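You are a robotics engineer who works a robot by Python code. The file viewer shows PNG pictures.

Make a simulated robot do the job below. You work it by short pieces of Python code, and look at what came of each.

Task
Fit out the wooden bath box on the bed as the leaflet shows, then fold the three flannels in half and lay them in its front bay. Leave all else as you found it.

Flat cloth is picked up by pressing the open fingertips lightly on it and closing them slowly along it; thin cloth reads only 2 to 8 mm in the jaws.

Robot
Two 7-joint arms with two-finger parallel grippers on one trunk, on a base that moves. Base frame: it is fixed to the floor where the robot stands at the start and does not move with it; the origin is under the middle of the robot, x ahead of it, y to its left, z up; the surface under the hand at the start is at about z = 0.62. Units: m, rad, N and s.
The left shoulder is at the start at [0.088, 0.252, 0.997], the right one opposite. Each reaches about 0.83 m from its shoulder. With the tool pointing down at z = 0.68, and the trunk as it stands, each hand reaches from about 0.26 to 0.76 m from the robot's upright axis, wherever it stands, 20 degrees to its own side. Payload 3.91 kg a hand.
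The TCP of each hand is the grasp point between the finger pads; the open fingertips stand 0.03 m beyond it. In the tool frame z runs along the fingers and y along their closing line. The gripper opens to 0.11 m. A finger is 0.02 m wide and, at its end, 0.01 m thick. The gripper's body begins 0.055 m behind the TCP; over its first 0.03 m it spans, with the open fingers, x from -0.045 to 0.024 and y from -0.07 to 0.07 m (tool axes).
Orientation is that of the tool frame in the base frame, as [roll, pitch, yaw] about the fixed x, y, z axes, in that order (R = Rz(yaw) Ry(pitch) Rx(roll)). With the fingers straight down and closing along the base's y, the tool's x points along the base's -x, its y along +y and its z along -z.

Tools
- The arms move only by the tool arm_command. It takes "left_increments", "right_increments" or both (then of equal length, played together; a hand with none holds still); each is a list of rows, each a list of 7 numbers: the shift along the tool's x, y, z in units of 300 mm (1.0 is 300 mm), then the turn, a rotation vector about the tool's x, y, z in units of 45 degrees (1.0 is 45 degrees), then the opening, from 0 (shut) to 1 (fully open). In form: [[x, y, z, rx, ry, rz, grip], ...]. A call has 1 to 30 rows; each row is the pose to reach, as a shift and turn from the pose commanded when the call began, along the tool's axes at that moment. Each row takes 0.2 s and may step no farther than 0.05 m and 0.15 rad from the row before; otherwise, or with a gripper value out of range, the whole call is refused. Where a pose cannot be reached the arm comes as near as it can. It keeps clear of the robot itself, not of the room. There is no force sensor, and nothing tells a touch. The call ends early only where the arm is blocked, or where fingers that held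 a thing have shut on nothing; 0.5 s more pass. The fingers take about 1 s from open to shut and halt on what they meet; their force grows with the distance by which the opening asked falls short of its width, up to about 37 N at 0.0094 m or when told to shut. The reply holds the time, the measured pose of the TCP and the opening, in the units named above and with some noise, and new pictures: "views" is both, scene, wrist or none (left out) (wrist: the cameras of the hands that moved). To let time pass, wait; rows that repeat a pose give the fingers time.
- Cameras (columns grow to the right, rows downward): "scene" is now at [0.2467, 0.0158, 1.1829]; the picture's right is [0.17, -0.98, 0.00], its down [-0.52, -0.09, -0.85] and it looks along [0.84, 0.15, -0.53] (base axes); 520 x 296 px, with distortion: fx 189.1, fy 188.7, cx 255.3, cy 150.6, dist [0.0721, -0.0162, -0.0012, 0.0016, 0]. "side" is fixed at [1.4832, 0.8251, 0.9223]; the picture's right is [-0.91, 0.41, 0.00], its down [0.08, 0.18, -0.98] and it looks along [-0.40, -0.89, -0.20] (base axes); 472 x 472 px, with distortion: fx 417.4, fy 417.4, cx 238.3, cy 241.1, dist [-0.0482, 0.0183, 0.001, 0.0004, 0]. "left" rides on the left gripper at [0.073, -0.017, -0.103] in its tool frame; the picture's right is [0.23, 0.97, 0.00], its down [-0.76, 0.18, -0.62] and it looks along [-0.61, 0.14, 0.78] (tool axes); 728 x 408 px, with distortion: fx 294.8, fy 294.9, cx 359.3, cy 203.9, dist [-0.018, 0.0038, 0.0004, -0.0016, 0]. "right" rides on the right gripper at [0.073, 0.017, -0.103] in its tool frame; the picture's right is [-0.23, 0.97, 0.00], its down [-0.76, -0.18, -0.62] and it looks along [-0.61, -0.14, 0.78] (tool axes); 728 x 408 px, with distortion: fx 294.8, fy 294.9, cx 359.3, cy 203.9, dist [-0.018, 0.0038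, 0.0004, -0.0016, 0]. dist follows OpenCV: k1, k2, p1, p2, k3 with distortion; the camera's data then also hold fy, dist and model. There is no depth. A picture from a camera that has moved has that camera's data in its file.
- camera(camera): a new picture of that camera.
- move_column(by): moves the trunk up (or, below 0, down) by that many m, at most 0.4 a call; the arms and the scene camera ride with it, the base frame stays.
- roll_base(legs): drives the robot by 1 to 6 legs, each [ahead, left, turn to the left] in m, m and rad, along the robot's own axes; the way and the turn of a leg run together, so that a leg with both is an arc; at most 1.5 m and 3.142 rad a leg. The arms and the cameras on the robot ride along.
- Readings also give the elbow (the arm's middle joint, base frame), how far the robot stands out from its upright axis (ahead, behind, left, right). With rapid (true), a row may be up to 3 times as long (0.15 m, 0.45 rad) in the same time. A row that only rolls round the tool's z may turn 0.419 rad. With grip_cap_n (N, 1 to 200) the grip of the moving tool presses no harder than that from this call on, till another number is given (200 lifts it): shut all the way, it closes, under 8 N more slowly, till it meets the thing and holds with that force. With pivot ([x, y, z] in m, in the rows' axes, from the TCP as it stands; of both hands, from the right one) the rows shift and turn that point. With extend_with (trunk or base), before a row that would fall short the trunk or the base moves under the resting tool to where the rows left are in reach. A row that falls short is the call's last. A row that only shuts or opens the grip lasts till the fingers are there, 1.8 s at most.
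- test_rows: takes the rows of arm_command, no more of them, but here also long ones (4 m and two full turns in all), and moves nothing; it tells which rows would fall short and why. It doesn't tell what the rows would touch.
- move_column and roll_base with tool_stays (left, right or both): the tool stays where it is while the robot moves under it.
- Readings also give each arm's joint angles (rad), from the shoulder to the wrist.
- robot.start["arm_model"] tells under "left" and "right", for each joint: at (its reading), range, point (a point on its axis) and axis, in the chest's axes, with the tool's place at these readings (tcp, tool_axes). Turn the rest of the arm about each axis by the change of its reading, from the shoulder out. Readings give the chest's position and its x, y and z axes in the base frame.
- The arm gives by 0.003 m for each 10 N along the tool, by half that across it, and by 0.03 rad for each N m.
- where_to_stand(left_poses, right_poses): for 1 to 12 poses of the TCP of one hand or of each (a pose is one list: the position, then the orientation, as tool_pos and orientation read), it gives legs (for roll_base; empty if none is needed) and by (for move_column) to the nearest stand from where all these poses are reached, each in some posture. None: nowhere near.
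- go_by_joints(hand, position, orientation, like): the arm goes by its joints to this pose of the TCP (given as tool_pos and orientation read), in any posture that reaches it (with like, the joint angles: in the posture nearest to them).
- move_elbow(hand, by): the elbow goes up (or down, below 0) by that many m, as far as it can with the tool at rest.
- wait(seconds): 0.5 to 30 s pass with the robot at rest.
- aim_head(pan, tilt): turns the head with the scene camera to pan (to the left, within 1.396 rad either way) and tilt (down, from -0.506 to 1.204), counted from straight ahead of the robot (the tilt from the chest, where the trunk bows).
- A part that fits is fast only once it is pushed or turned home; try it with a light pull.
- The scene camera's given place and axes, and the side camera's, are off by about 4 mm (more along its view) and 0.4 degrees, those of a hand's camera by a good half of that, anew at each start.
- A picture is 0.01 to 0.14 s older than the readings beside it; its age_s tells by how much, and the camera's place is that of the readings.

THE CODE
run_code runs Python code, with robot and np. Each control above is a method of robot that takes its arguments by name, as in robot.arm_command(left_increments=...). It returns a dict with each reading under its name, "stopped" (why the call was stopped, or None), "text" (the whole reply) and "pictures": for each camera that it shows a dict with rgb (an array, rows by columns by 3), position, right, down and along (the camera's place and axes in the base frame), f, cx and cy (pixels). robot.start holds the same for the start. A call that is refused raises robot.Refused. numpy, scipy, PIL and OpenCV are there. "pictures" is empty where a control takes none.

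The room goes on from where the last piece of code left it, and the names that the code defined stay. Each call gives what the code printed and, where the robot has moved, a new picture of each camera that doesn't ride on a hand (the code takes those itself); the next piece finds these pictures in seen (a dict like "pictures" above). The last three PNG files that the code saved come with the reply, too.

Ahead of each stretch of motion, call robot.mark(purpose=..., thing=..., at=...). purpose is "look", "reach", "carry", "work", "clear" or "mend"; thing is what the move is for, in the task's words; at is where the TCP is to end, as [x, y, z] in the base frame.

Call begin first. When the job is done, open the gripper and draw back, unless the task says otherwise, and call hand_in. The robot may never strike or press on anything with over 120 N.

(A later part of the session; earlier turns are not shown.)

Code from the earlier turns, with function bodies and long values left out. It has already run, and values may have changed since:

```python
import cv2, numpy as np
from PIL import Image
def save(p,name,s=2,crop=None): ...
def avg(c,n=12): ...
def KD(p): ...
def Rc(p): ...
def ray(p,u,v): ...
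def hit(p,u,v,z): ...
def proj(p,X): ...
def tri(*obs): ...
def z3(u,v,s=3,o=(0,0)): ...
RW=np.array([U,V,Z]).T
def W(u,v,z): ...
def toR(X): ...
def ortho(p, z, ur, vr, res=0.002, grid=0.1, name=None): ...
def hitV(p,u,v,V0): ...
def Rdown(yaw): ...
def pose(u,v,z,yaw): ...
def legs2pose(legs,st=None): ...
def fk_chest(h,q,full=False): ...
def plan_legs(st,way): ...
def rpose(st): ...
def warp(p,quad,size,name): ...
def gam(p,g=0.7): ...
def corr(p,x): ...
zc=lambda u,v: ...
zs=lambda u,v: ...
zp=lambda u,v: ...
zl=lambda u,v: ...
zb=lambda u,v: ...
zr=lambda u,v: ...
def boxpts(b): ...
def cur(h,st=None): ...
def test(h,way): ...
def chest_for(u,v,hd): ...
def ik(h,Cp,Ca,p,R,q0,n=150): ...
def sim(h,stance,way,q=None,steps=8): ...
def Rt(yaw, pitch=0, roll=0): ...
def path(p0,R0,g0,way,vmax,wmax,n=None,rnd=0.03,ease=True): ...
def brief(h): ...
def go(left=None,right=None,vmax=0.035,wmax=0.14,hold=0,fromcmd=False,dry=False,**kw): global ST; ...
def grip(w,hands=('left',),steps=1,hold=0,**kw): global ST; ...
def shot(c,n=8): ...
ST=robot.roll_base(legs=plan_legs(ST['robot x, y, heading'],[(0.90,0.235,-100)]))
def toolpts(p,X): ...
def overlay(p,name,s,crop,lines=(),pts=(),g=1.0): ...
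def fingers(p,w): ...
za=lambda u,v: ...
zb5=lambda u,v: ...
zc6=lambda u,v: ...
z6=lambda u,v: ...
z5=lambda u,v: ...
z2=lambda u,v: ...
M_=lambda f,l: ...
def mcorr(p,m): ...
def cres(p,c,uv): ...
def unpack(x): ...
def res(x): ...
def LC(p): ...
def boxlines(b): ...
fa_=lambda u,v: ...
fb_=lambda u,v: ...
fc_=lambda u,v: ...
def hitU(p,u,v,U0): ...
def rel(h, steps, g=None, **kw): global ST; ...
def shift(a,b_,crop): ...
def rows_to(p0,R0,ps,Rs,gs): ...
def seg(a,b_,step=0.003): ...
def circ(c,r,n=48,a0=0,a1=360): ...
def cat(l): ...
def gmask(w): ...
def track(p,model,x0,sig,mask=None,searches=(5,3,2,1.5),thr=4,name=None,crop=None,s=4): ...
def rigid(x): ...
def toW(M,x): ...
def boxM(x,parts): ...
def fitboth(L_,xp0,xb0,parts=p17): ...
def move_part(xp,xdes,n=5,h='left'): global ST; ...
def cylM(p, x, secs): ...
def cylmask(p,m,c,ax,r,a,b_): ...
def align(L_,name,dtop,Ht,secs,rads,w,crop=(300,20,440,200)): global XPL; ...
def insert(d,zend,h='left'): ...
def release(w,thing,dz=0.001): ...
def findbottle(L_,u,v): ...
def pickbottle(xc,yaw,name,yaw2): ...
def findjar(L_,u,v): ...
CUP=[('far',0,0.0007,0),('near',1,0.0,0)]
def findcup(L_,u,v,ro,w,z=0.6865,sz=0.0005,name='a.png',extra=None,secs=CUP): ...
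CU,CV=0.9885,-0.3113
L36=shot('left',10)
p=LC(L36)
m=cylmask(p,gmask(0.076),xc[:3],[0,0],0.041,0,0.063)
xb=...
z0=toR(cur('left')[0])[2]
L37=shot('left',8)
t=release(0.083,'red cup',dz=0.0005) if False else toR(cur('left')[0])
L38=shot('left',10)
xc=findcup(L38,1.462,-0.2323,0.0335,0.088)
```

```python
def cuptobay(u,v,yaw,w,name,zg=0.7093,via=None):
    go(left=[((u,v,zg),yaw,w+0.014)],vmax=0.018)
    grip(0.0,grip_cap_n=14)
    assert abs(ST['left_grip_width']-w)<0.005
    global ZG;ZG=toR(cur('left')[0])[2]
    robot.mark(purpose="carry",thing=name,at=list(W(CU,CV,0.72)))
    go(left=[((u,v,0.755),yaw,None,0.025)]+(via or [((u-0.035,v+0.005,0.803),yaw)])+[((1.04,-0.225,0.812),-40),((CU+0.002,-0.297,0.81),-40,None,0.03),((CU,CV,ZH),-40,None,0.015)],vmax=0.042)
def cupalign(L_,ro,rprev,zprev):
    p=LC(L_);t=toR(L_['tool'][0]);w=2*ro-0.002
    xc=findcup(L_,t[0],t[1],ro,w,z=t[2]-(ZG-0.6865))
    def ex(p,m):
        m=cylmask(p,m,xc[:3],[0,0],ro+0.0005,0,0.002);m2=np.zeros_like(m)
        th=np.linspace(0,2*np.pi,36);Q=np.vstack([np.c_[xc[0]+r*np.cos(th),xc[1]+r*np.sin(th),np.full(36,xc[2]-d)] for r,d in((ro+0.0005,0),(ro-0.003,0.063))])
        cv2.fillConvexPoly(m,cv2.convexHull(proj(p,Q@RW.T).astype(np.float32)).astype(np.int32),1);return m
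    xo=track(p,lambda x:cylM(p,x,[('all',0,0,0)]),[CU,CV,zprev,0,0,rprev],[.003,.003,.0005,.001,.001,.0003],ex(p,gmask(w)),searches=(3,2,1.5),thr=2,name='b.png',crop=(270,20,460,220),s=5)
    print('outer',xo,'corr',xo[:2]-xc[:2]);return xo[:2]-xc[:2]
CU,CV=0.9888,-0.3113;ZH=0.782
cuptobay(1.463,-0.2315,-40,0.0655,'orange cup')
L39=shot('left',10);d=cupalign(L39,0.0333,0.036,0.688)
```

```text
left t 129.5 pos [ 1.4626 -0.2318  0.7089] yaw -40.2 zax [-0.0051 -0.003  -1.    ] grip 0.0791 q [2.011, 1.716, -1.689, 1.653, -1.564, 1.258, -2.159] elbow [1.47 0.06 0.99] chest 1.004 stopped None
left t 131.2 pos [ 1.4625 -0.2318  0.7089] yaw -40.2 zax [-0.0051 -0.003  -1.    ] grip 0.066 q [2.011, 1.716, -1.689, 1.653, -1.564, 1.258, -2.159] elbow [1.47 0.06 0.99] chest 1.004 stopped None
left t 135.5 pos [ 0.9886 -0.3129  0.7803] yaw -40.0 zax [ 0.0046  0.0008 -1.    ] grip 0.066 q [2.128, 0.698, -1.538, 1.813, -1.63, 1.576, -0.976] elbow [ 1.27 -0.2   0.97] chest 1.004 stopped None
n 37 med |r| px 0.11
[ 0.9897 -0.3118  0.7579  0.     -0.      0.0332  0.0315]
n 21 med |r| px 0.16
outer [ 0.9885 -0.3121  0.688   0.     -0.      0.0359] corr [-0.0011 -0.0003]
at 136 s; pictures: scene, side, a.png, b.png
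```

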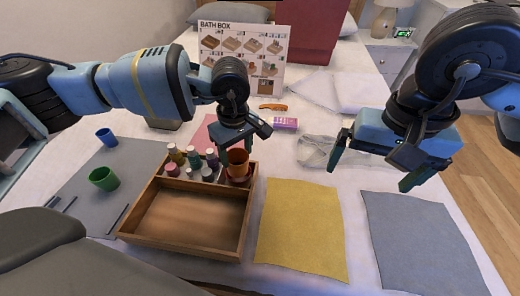

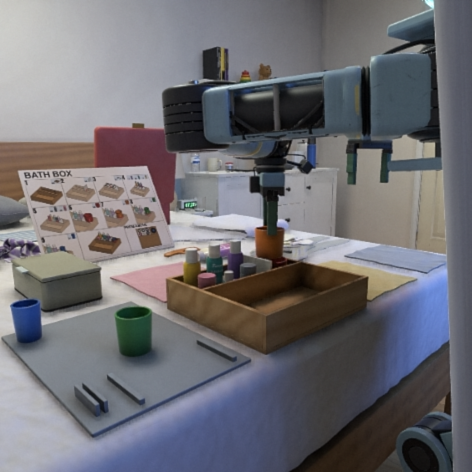

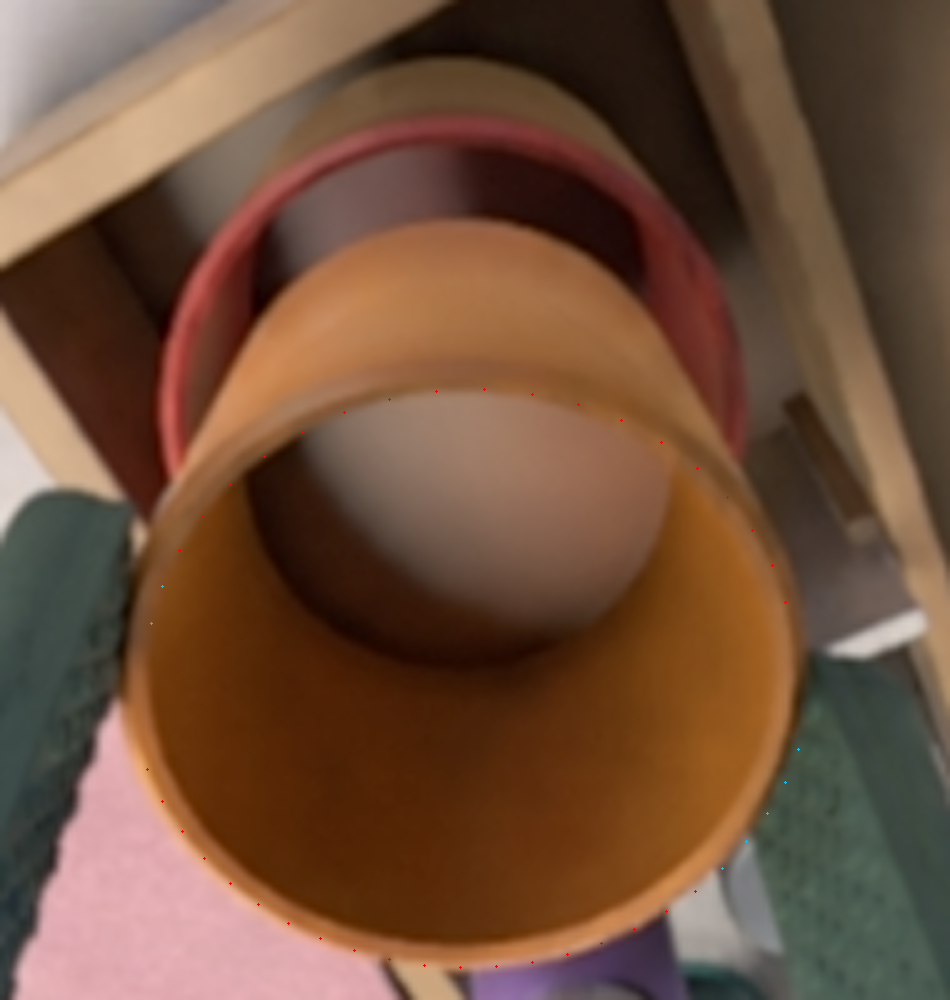

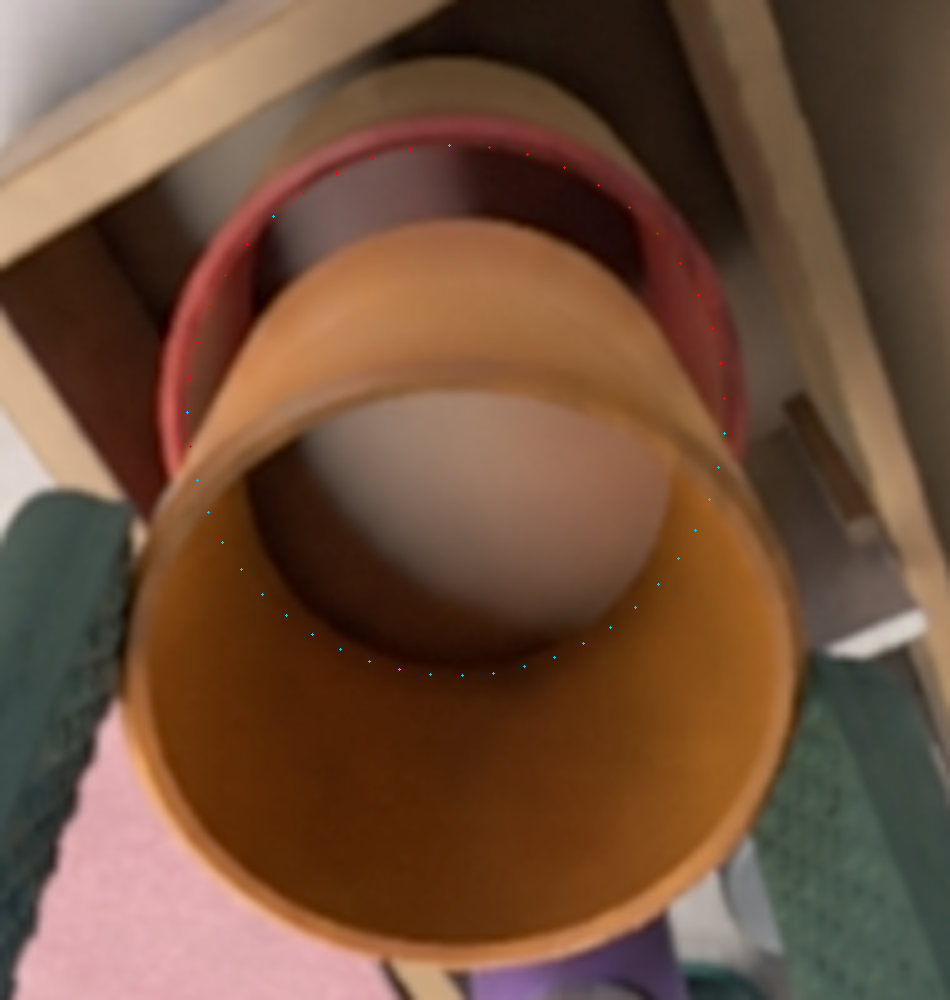

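```python
def nest(d,zend,w):
    z0=toR(cur('left')[0])[2]
    rel('left',[(d[0],d[1],(zend-z0)*f) for f in (0.07,0.25,0.48,0.7,0.86,0.95,1.0)])
    La=shot('left',6)
    rel('left',[(0,0,0)]*2,g=[w+0.004,w+0.009])
    Lb=shot('left',8);return La,Lb
La,Lb=nest(d,0.7185,0.066)
t=toR(Lb['tool'][0])
Image.fromarray(np.hstack([cv2.resize(gam(q,0.8)[30:240,250:480],None,fx=3.5,fy=3.5,interpolation=cv2.INTER_CUBIC) for q in (La,Lb)])).save('b.png')
xa=findcup(La,t[0],t[1],0.0333,0.066,z=t[2]-(ZG-0.6865),name=None)
def fitrim(L_,x0,w):
    p=LC(L_);x=track(p,lambda x:cylM(p,x,CUP),x0,[.003,.003,.005,.01,.01,.0001,.0001],gmask(w),searches=(4,2,1.5),thr=3,name='a.png',crop=(270,20,460,220),s=5);print(x);return x
xo=fitrim(Lb,xa-[0,0,0.004,0,0,0,0],0.075)
```

```text
left t 137.2 pos [ 0.9876 -0.3131  0.7195] yaw -40.0 zax [ 0.004   0.0001 -1.    ] grip 0.066 q [2.025, 0.684, -1.583, 1.78, -1.733, 1.482, -0.986] elbow [ 1.27 -0.2   0.94] chest 1.004 stopped None
cmd [ 0.9877 -0.3116  0.7202]
left t 137.9 pos [ 0.9875 -0.3127  0.7193] yaw -40.0 zax [ 0.0003  0.0003 -1.    ] grip 0.0747 q [2.023, 0.686, -1.581, 1.782, -1.733, 1.48, -0.986] elbow [ 1.27 -0.2   0.94] chest 1.004 stopped None
cmd [ 0.9877 -0.3116  0.7202]
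n 38 med |r| px 0.11
[ 0.9875 -0.3127  0.6969  0.0001 -0.0001  0.0346  0.0304]
n 33 med |r| px 0.22
[ 0.9865 -0.3141  0.6939  0.0045 -0.0334  0.0347  0.0303]
at 138 s; pictures: scene, side, b.png, a.png
```

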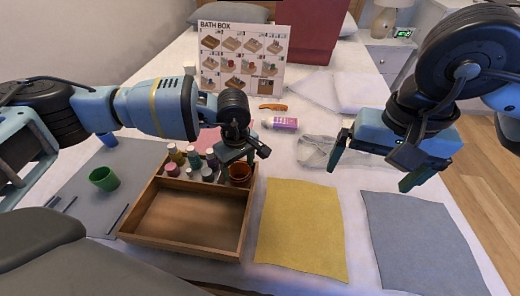

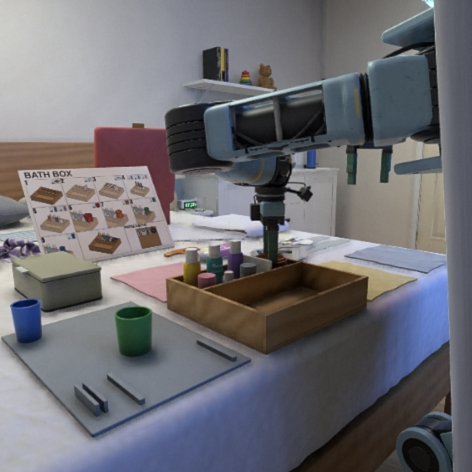

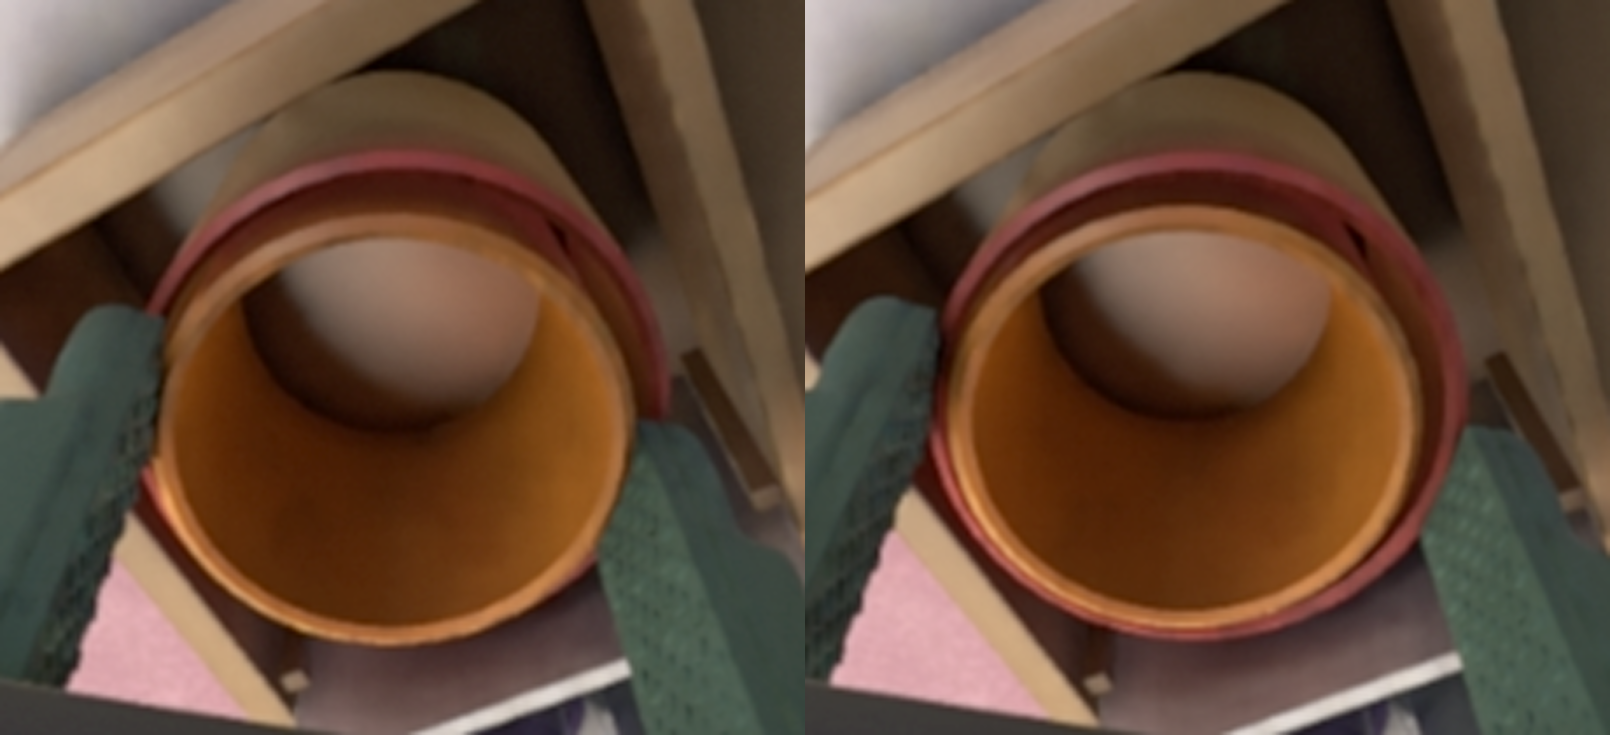

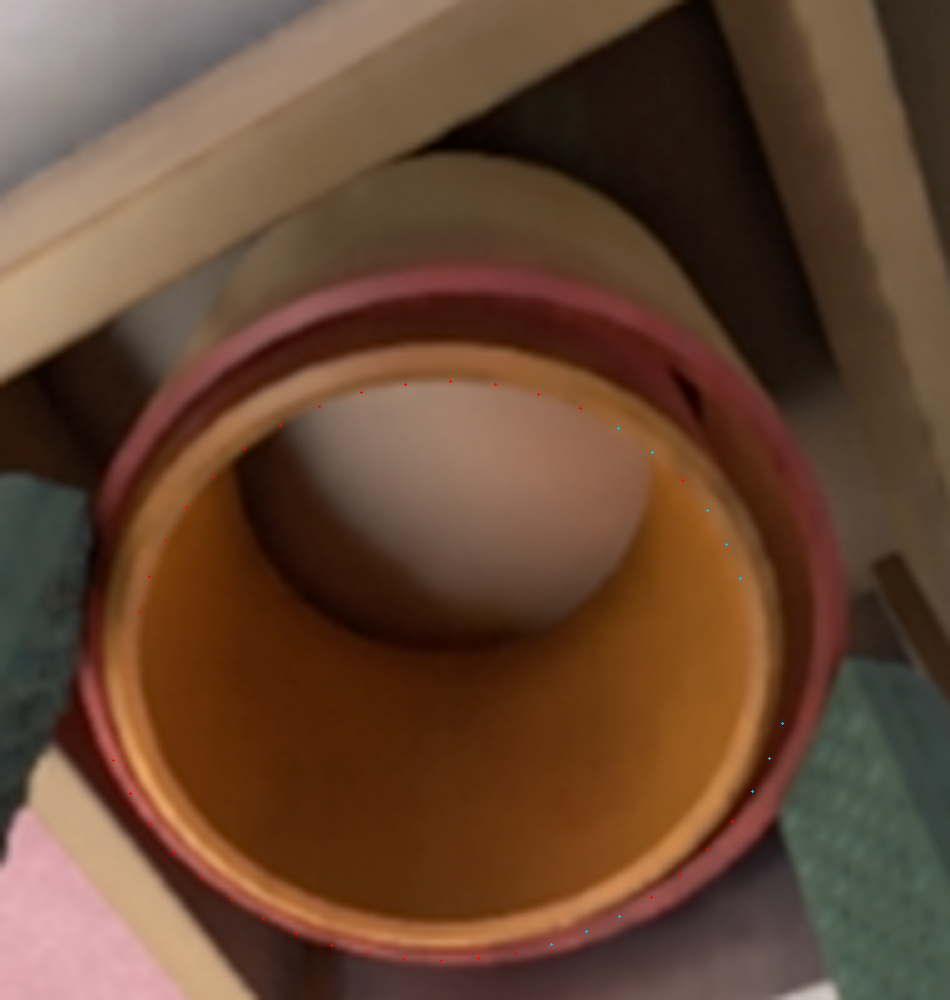

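```python
p=LC(Lb)
for r_,z_ in((0.0306,0.692),(0.036,0.6885)):
    print(track(p,lambda x:cylM(p,x,[('all',0,0,0)]),[0.9875,-0.313,z_,0,0,r_],[.003,.003,.004,.001,.001,.00005],gmask(0.075),searches=(1.5,1.2),thr=2))
robot.mark(purpose="reach",thing="green cup",at=list(W(1.3768,-0.239,0.709)))
go(left=[((t[0],t[1],0.75),-40,0.075,0.022),((1.005,-0.28,0.79),-40,0.075),((1.12,-0.235,0.795),-40),((1.35,-0.238,0.772),-40,0.075),((1.3768,-0.239,0.738),-40,0.075,0.02)],vmax=0.045)
L40=shot('left',10);xc=findcup(L40,1.3768,-0.239,0.0278,0.075)
```

```text
n 36 med |r| px 0.29
[ 0.9867 -0.3129  0.6936 -0.0003  0.0001  0.0306]
n 35 med |r| px 0.26
[ 0.9866 -0.3132  0.6896  0.0001 -0.0001  0.036 ]
left t 141.2 pos [ 1.3772 -0.2375  0.7388] yaw -40.0 zax [ 0.0036  0.0043 -1.    ] grip 0.0747 q [2.026, 1.679, -1.602, 1.894, -1.621, 1.372, -1.873] elbow [1.46 0.05 0.99] chest 1.0037 stopped None
n 44 med |r| px 0.13
[ 1.3768 -0.2383  0.6865  0.0001  0.0001  0.0275  0.0251]
at 141 s; pictures: scene, side, a.png
```

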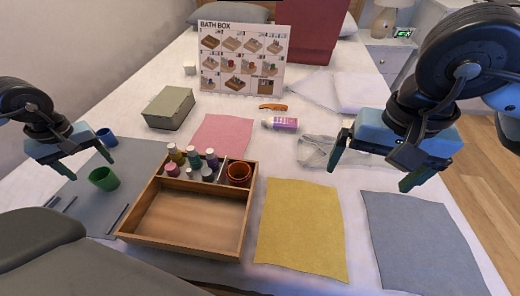

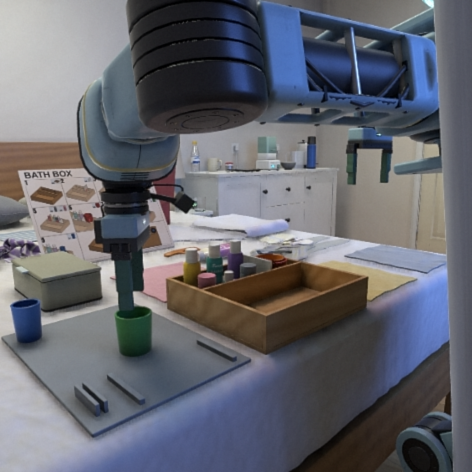

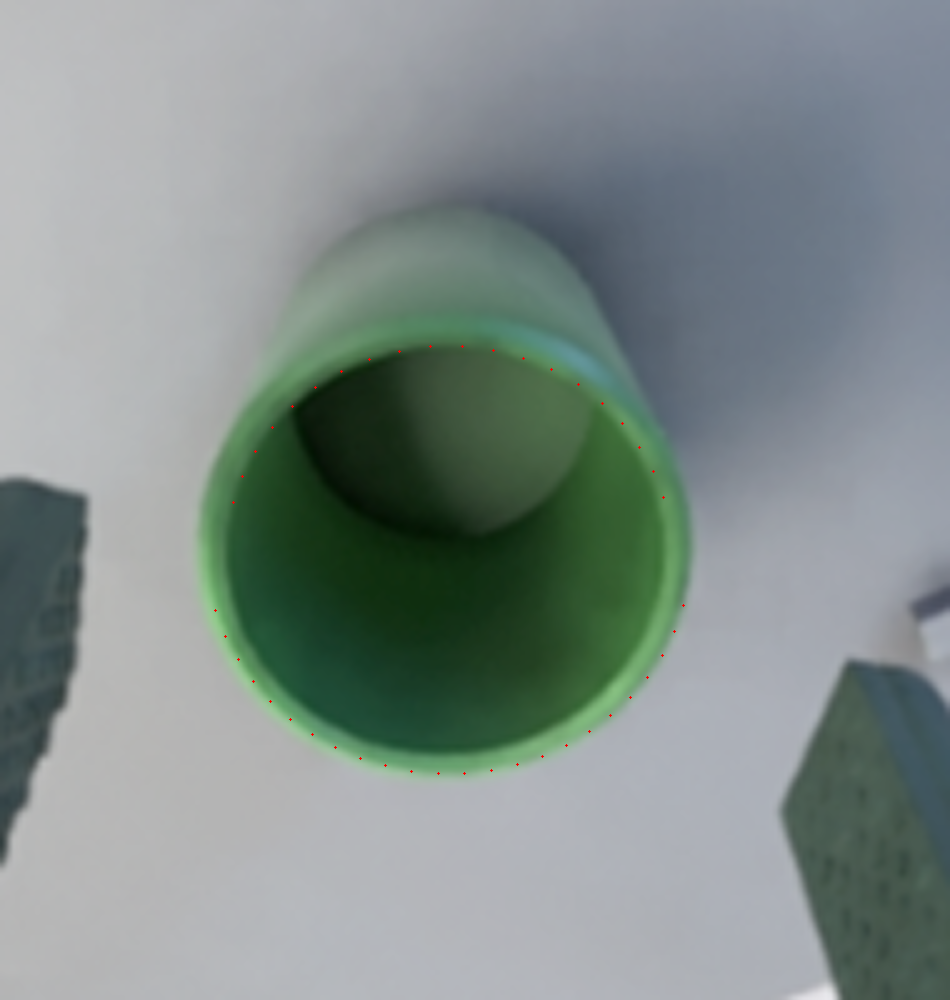

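```python
CU,CV=0.9872,-0.3125;ZH=0.786
cuptobay(1.3768,-0.2383,-40,0.055,'green cup')
L41=shot('left',10);d=cupalign(L41,0.0276,0.0306,0.693)
```

```text
left t 142.2 pos [ 1.3762 -0.2391  0.7087] yaw -40.1 zax [ 0.0036  0.0043 -1.    ] grip 0.0707 q [1.97, 1.653, -1.641, 1.869, -1.646, 1.283, -1.864] elbow [1.46 0.04 0.99] chest 1.0037 stopped None
left t 144.5 pos [ 1.3766 -0.2391  0.7089] yaw -40.0 zax [-0.0049  0.002  -1.    ] grip 0.055 q [1.97, 1.655, -1.641, 1.866, -1.635, 1.278, -1.873] elbow [1.46 0.04 0.99] chest 1.0037 stopped None
left t 148.4 pos [ 0.9867 -0.3132  0.7851] yaw -39.8 zax [ 0.0049 -0.002  -1.    ] grip 0.0547 q [2.133, 0.693, -1.525, 1.813, -1.627, 1.588, -0.969] elbow [ 1.27 -0.2   0.97] chest 1.0028 stopped None
n 35 med |r| px 0.22
[ 0.9864 -0.3124  0.7627  0.0003  0.0002  0.0277  0.0249]
n 26 med |r| px 0.20
outer [ 0.9861 -0.312   0.693   0.     -0.      0.0313] corr [-0.0003  0.0005]
at 148 s; pictures: scene, side, a.png, b.png
```

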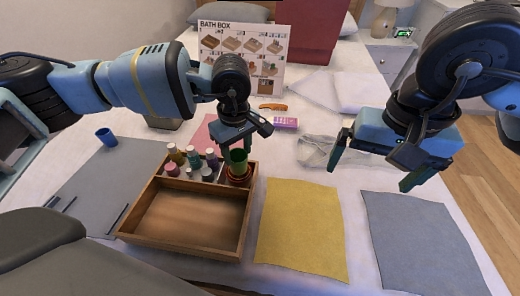

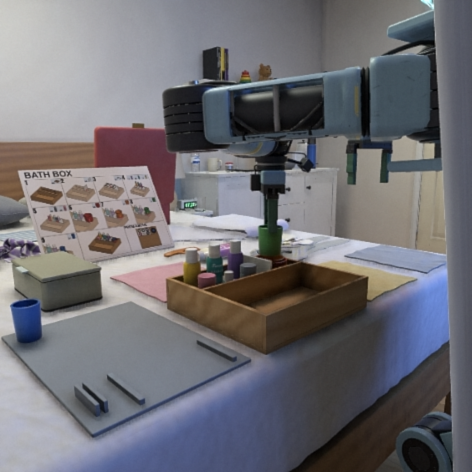

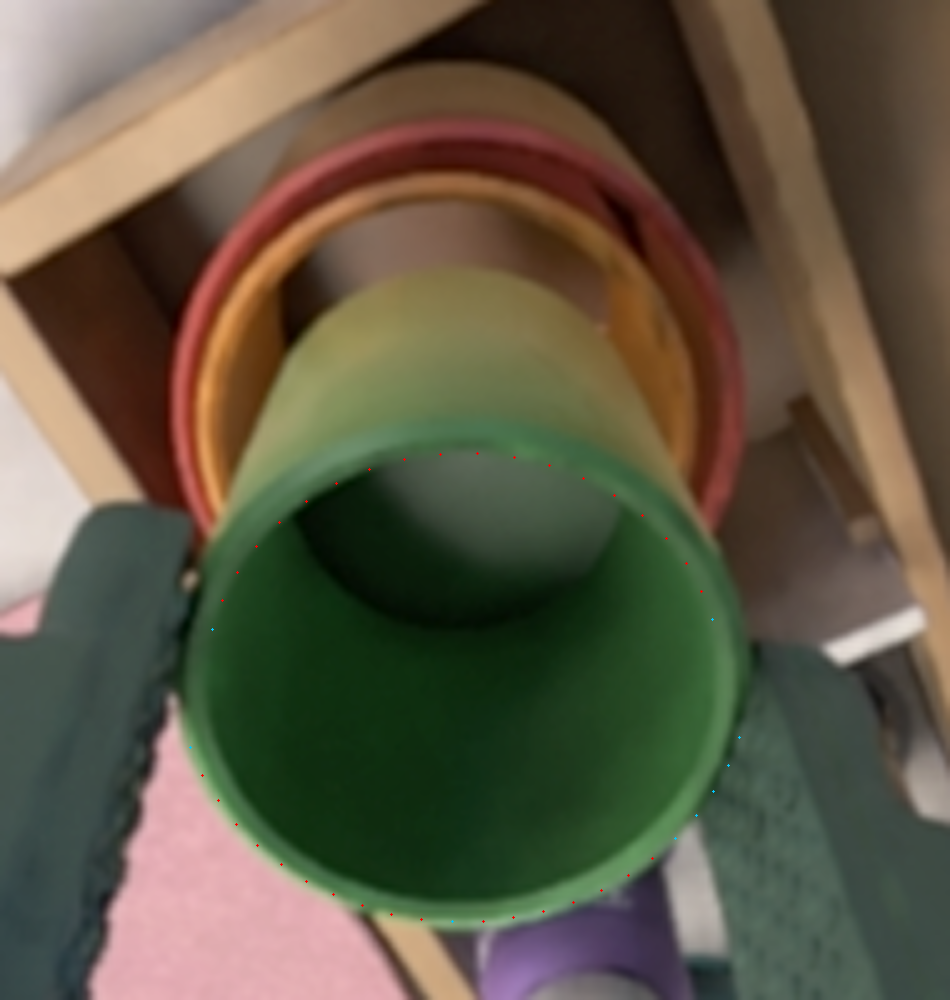

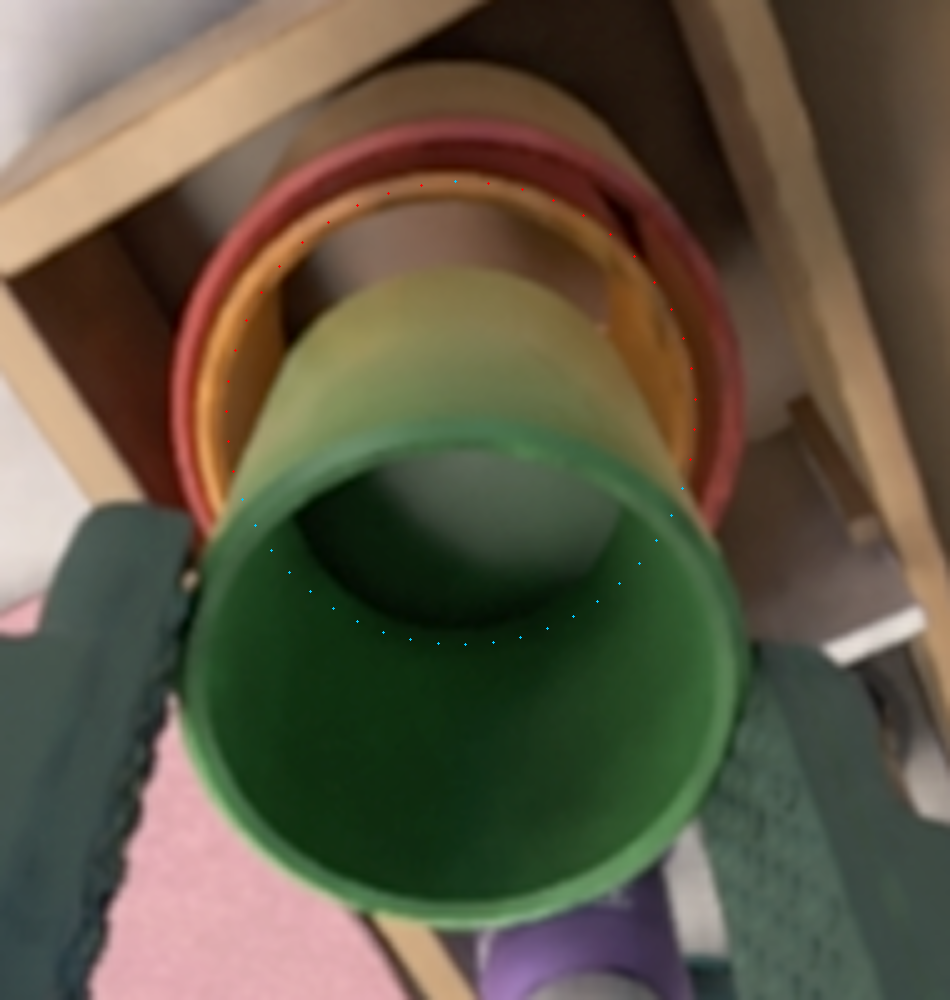

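```python
CU,CV=0.9855,-0.314
d=cupalign(L41,0.0276,0.0333,0.6922)
assert np.linalg.norm(d)<0.004
```

```text
n 35 med |r| px 0.22
[ 0.9864 -0.3124  0.7627  0.0003  0.0002  0.0277  0.0249]
n 26 med |r| px 0.12
outer [ 0.9867 -0.3143  0.6923 -0.     -0.      0.0336] corr [ 0.0003 -0.0019]
at 148 s; pictures: a.png, b.png
```

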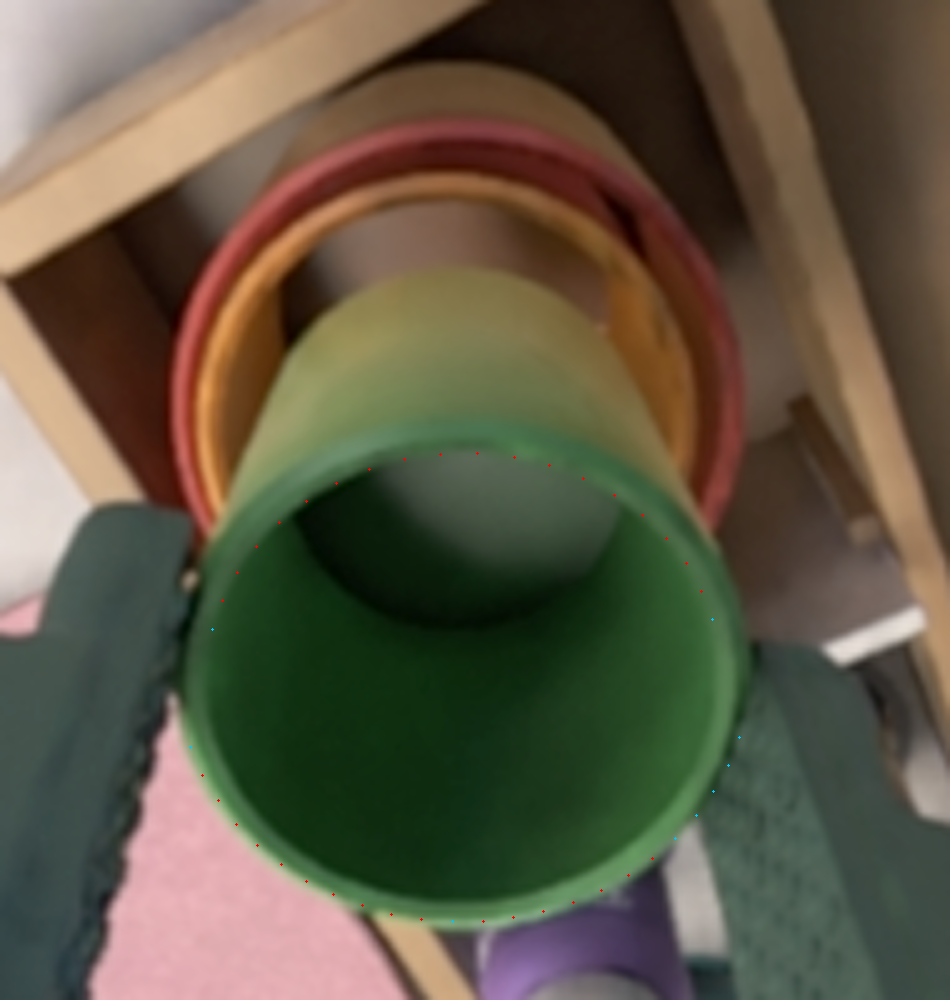

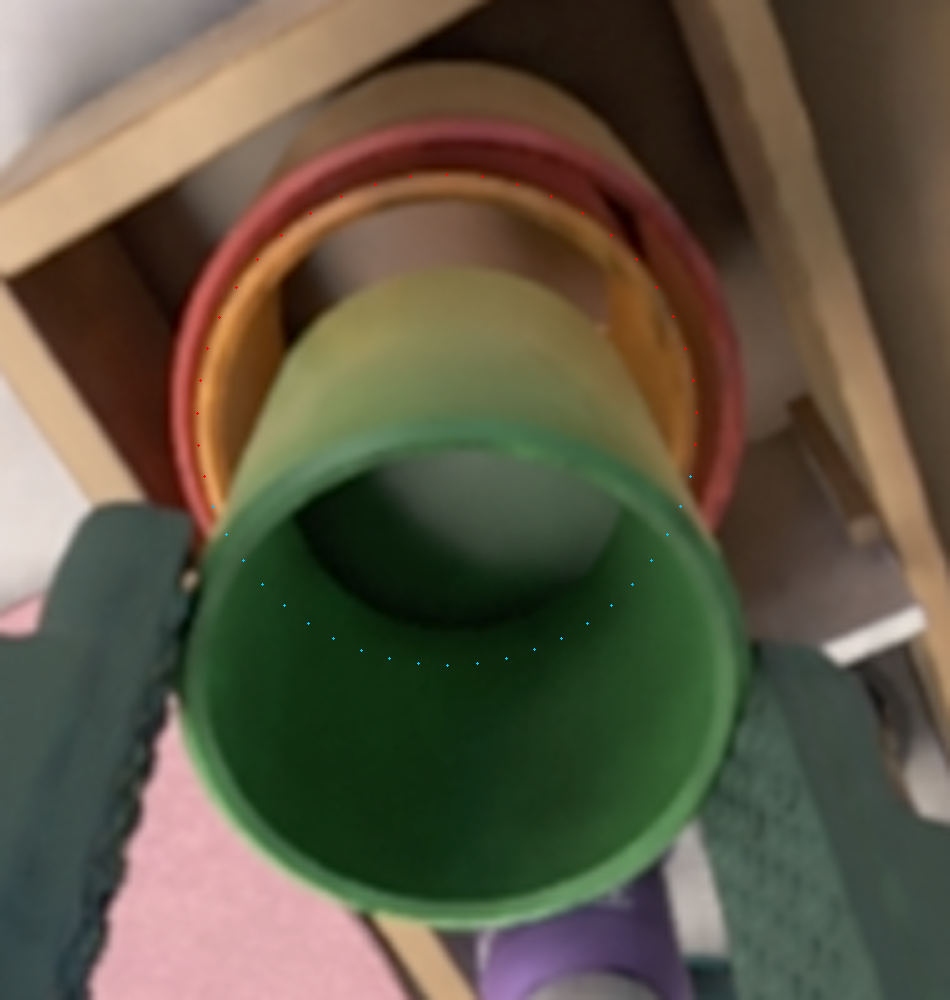

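```python
La,Lb=nest(d+[0,0.0003],0.7232,0.055)
t=toR(Lb['tool'][0])
Image.fromarray(np.hstack([cv2.resize(gam(q,0.8)[30:240,250:480],None,fx=3.5,fy=3.5,interpolation=cv2.INTER_CUBIC) for q in (La,Lb)])).save('b.png')
p=LC(Lb);xg=track(p,lambda x:cylM(p,x,[('all',0,0,0)]),[t[0],t[1],0.6975,0,0,0.0249],[.003,.003,.004,.001,.001,.00005],gmask(0.064),searches=(2,1.5,1.2),thr=2);print(xg)
robot.mark(purpose="reach",thing="blue cup",at=list(W(1.4866,-0.3972,0.709)))
go(left=[((t[0],t[1],0.755),-40,0.064,0.022),((1.01,-0.315,0.80),-40,0.064),((1.25,-0.35,0.803),-37),((1.46,-0.392,0.772),-32,0.064),((1.4866,-0.3972,0.738),-30,0.064,0.02)],vmax=0.045)
L42=shot('left',10);xc=findcup(L42,1.4866,-0.3972,0.022,0.064)
```

```text
left t 150.4 pos [ 0.9867 -0.315   0.7237] yaw -39.9 zax [ 0.0041 -0.0013 -1.    ] grip 0.0547 q [2.028, 0.682, -1.571, 1.778, -1.728, 1.494, -0.986] elbow [ 1.27 -0.2   0.94] chest 1.0028 stopped None
cmd [ 0.9875 -0.3141  0.7241]
left t 151.4 pos [ 0.9867 -0.315   0.7237] yaw -39.9 zax [ 0.0041 -0.0013 -1.    ] grip 0.0637 q [2.028, 0.682, -1.571, 1.778, -1.728, 1.496, -0.986] elbow [ 1.27 -0.2   0.94] chest 1.0028 stopped None
cmd [ 0.9875 -0.3141  0.7241]
n 48 med |r| px 0.10
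[ 0.9876 -0.3146  0.6954 -0.0001 -0.0001  0.0249]
left t 155.1 pos [ 1.4862 -0.397   0.7368] yaw -30.3 zax [ 0.0003  0.0005 -1.    ] grip 0.0637 q [2.007, 1.155, -1.489, 0.775, -1.557, 1.449, -2.307] elbow [ 1.39 -0.11  0.96] chest 1.005 stopped None
n 44 med |r| px 0.11
[ 1.4862 -0.3961  0.6865  0.0001 -0.      0.0223  0.0193]
at 155 s; pictures: scene, side, b.png, a.png
```

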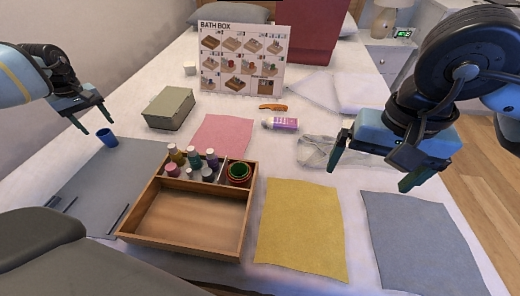

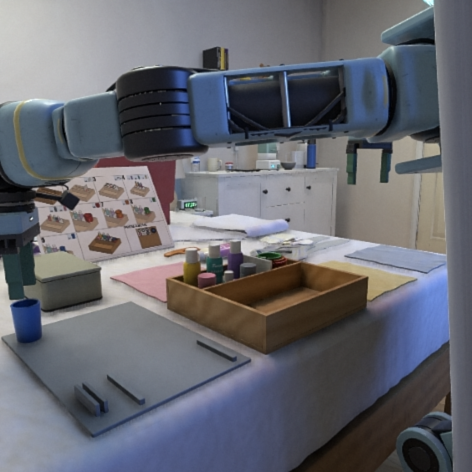

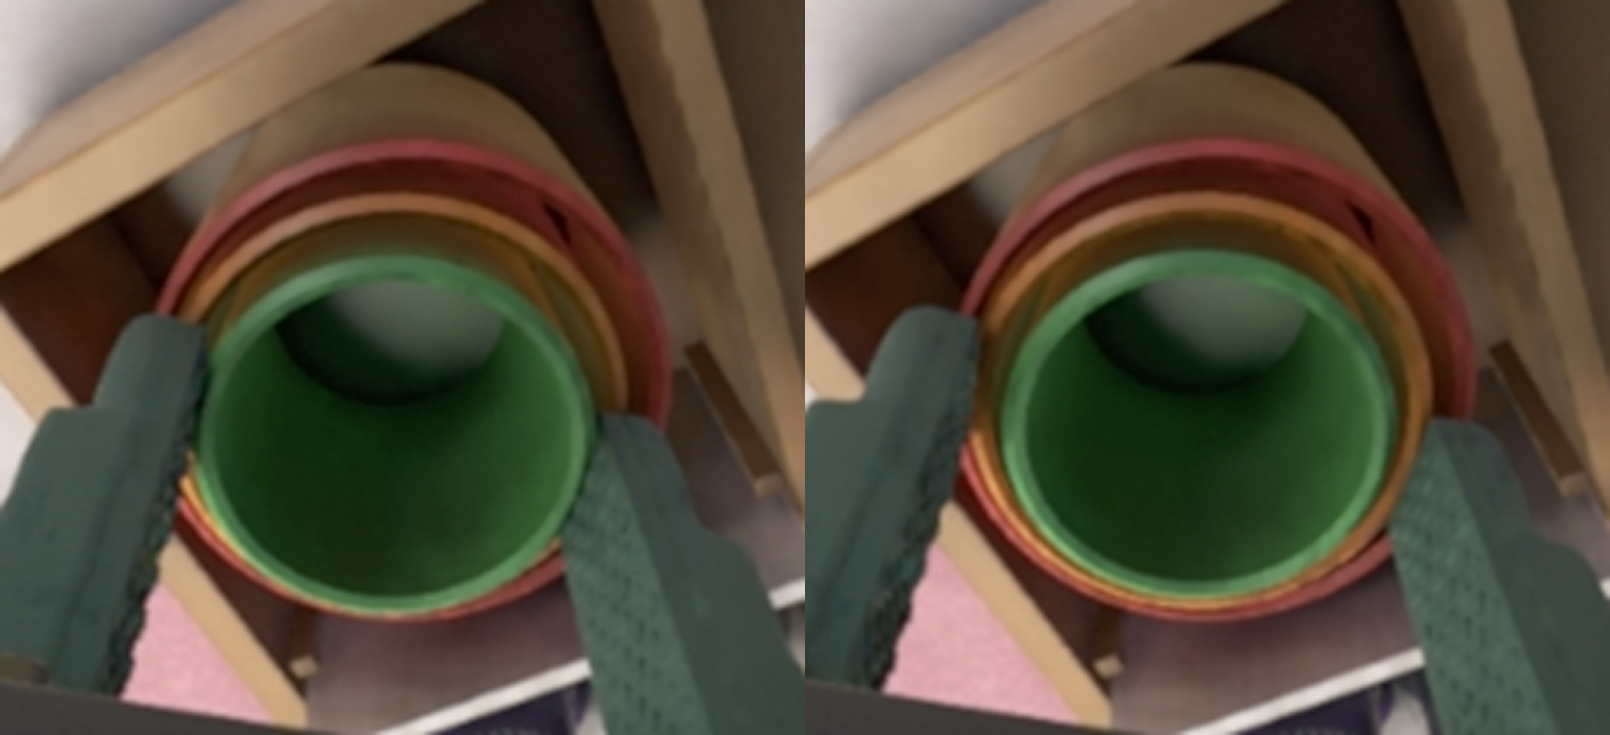

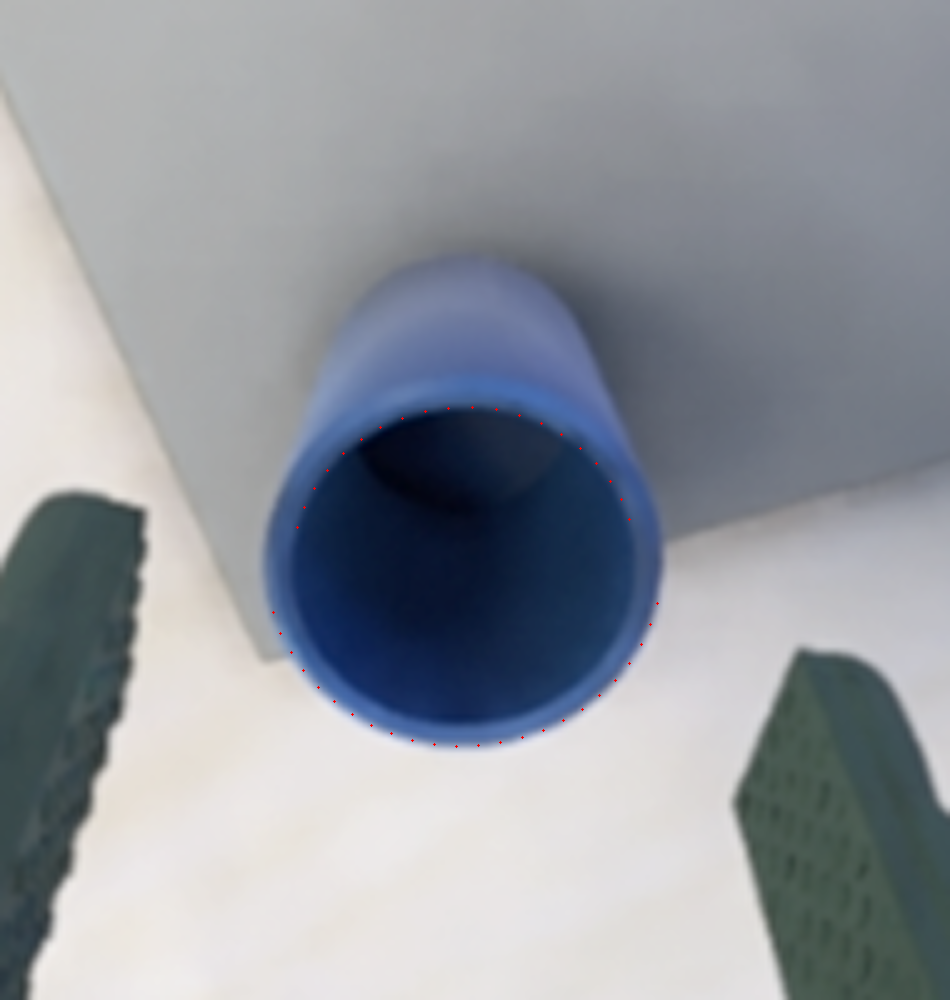

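```python
CU,CV=0.9872,-0.3143;ZH=0.789
cuptobay(1.4862,-0.3962,-30,0.044,'blue cup',via=[((1.455,-0.375,0.805),-31),((1.27,-0.25,0.812),-37)])
L43=shot('left',10);d=cupalign(L43,0.022,0.0277,0.695)
```

```text
left t 156.1 pos [ 1.4866 -0.3965  0.7101] yaw -29.8 zax [ 0.0003  0.0005 -1.    ] grip 0.0597 q [1.948, 1.133, -1.487, 0.738, -1.534, 1.395, -2.316] elbow [ 1.39 -0.11  0.95] chest 1.005 stopped None
left t 157.8 pos [ 1.4867 -0.3964  0.7099] yaw -29.8 zax [ 0.0003  0.0005 -1.    ] grip 0.0438 q [1.946, 1.133, -1.487, 0.738, -1.534, 1.393, -2.316] elbow [ 1.39 -0.11  0.95] chest 1.005 stopped None
left t 162.2 pos [ 0.9874 -0.3142  0.7886] yaw -39.8 zax [ 0.     -0.0047 -1.    ] grip 0.0437 q [2.135, 0.698, -1.524, 1.813, -1.625, 1.587, -0.974] elbow [ 1.27 -0.2   0.97] chest 1.004 stopped None
n 33 med |r| px 0.10
[ 0.9871 -0.3138  0.7652  0.     -0.0001  0.0228  0.0195]
n 28 med |r| px 0.12
outer [ 0.9872 -0.3154  0.6951 -0.     -0.      0.0283] corr [ 0.0001 -0.0016]
at 162 s; pictures: scene, side, a.png, b.png
```

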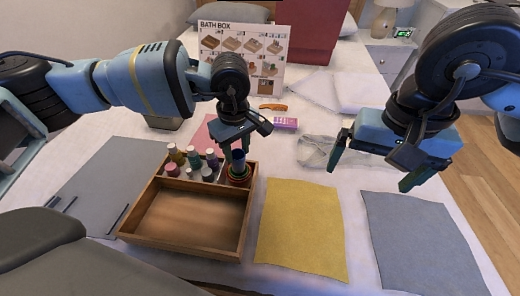

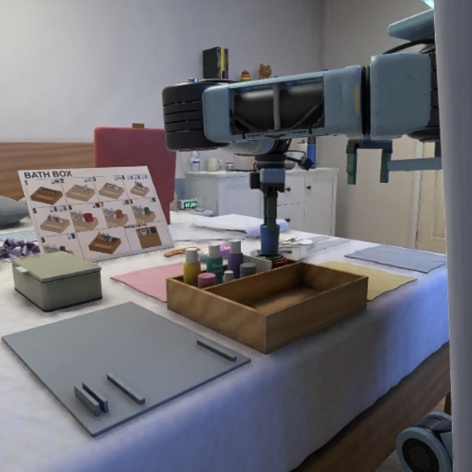

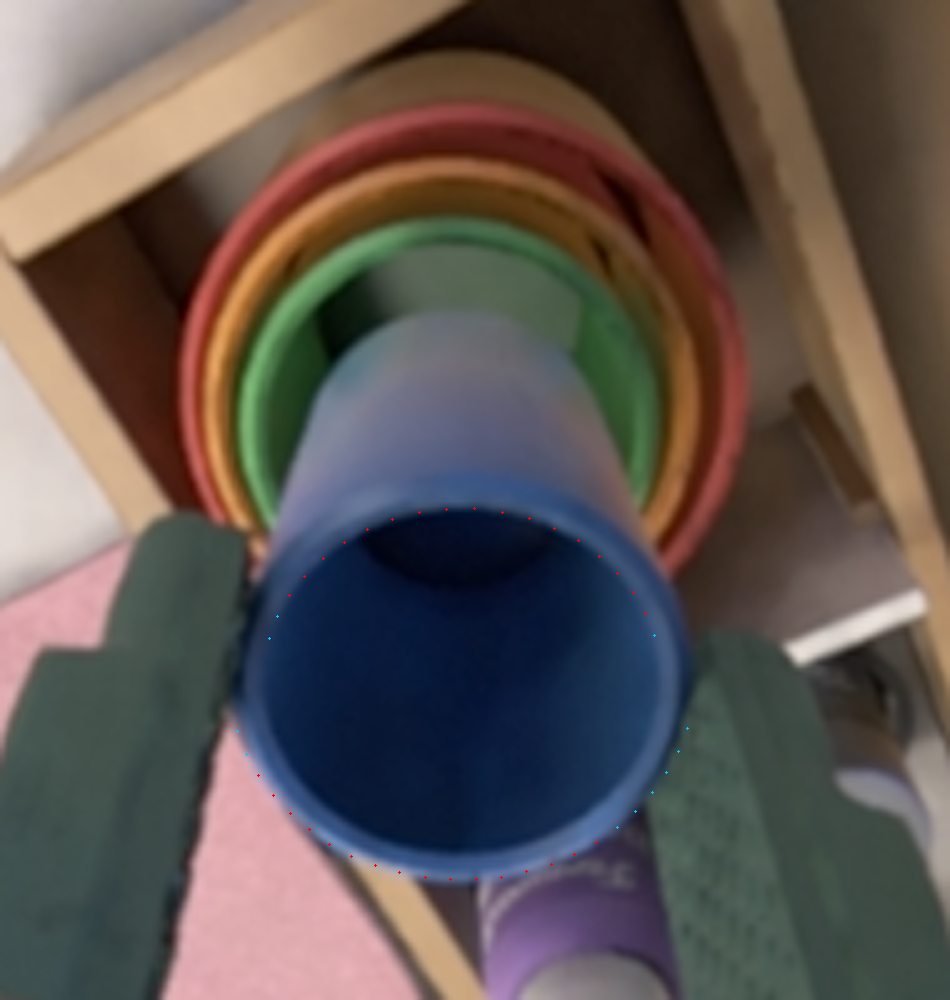

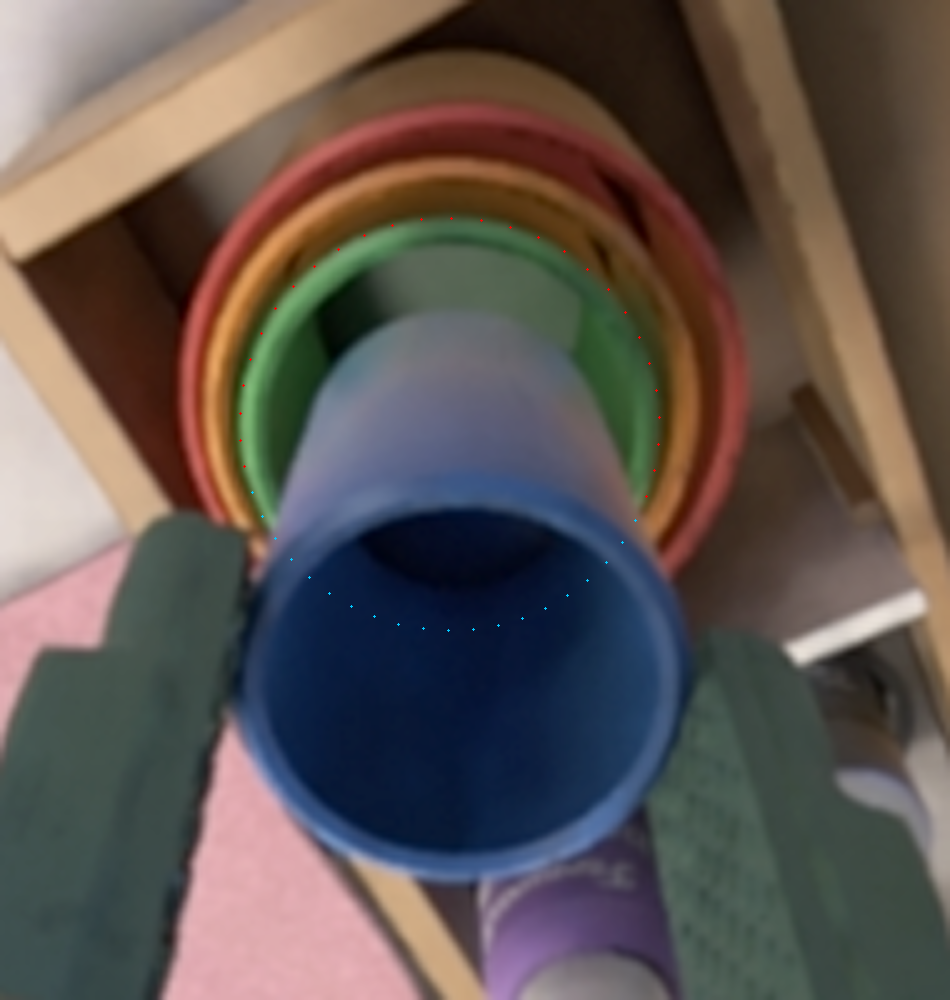

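```python
La,Lb=nest(d+[0,0.0002],0.7262,0.044)
t=toR(Lb['tool'][0])
p=LC(Lb);xg=track(p,lambda x:cylM(p,x,[('all',0,0,0)]),[t[0],t[1],0.699,0,0,0.0194],[.003,.003,.004,.001,.001,.00005],gmask(0.053),searches=(2,1.5,1.2),thr=2);print(xg)
robot.mark(purpose="clear",thing="blue cup",at=list(W(0.985,-0.28,0.80)))
go(left=[((t[0],t[1],0.76),-42,0.055,0.022),((0.985,-0.28,0.805),-60,0.06)])
L44=shot('left',10);save(L44,'left.png',2);save(Lb,'b.png',4,(250,30,480,240))
C44=avg('scene',10);save(C44,'scene.png',3)
```

```text
left t 163.9 pos [ 0.9867 -0.3151  0.7271] yaw -39.8 zax [-0.0013 -0.0062 -1.    ] grip 0.0438 q [2.032, 0.686, -1.569, 1.784, -1.728, 1.492, -0.984] elbow [ 1.27 -0.2   0.95] chest 1.004 stopped None
cmd [ 0.9873 -0.3157  0.7266]
left t 164.6 pos [ 0.9866 -0.315   0.7272] yaw -39.8 zax [-0.0013 -0.0062 -1.    ] grip 0.0528 q [2.032, 0.686, -1.569, 1.784, -1.73, 1.492, -0.984] elbow [ 1.27 -0.2   0.95] chest 1.004 stopped None
cmd [ 0.9873 -0.3157  0.7266]
n 48 med |r| px 0.08
[ 0.9874 -0.3151  0.6988 -0.0001 -0.      0.0194]
left t 166.0 pos [ 0.9859 -0.2802  0.8054] yaw -60.1 zax [-0.0032  0.0004 -1.    ] grip 0.0598 q [2.159, 0.726, -1.513, 1.941, -1.588, 1.607, -1.229] elbow [ 1.28 -0.2   0.98] chest 1.005 stopped None
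at 166 s; pictures: scene, side, left.png, b.png, scene.png
```

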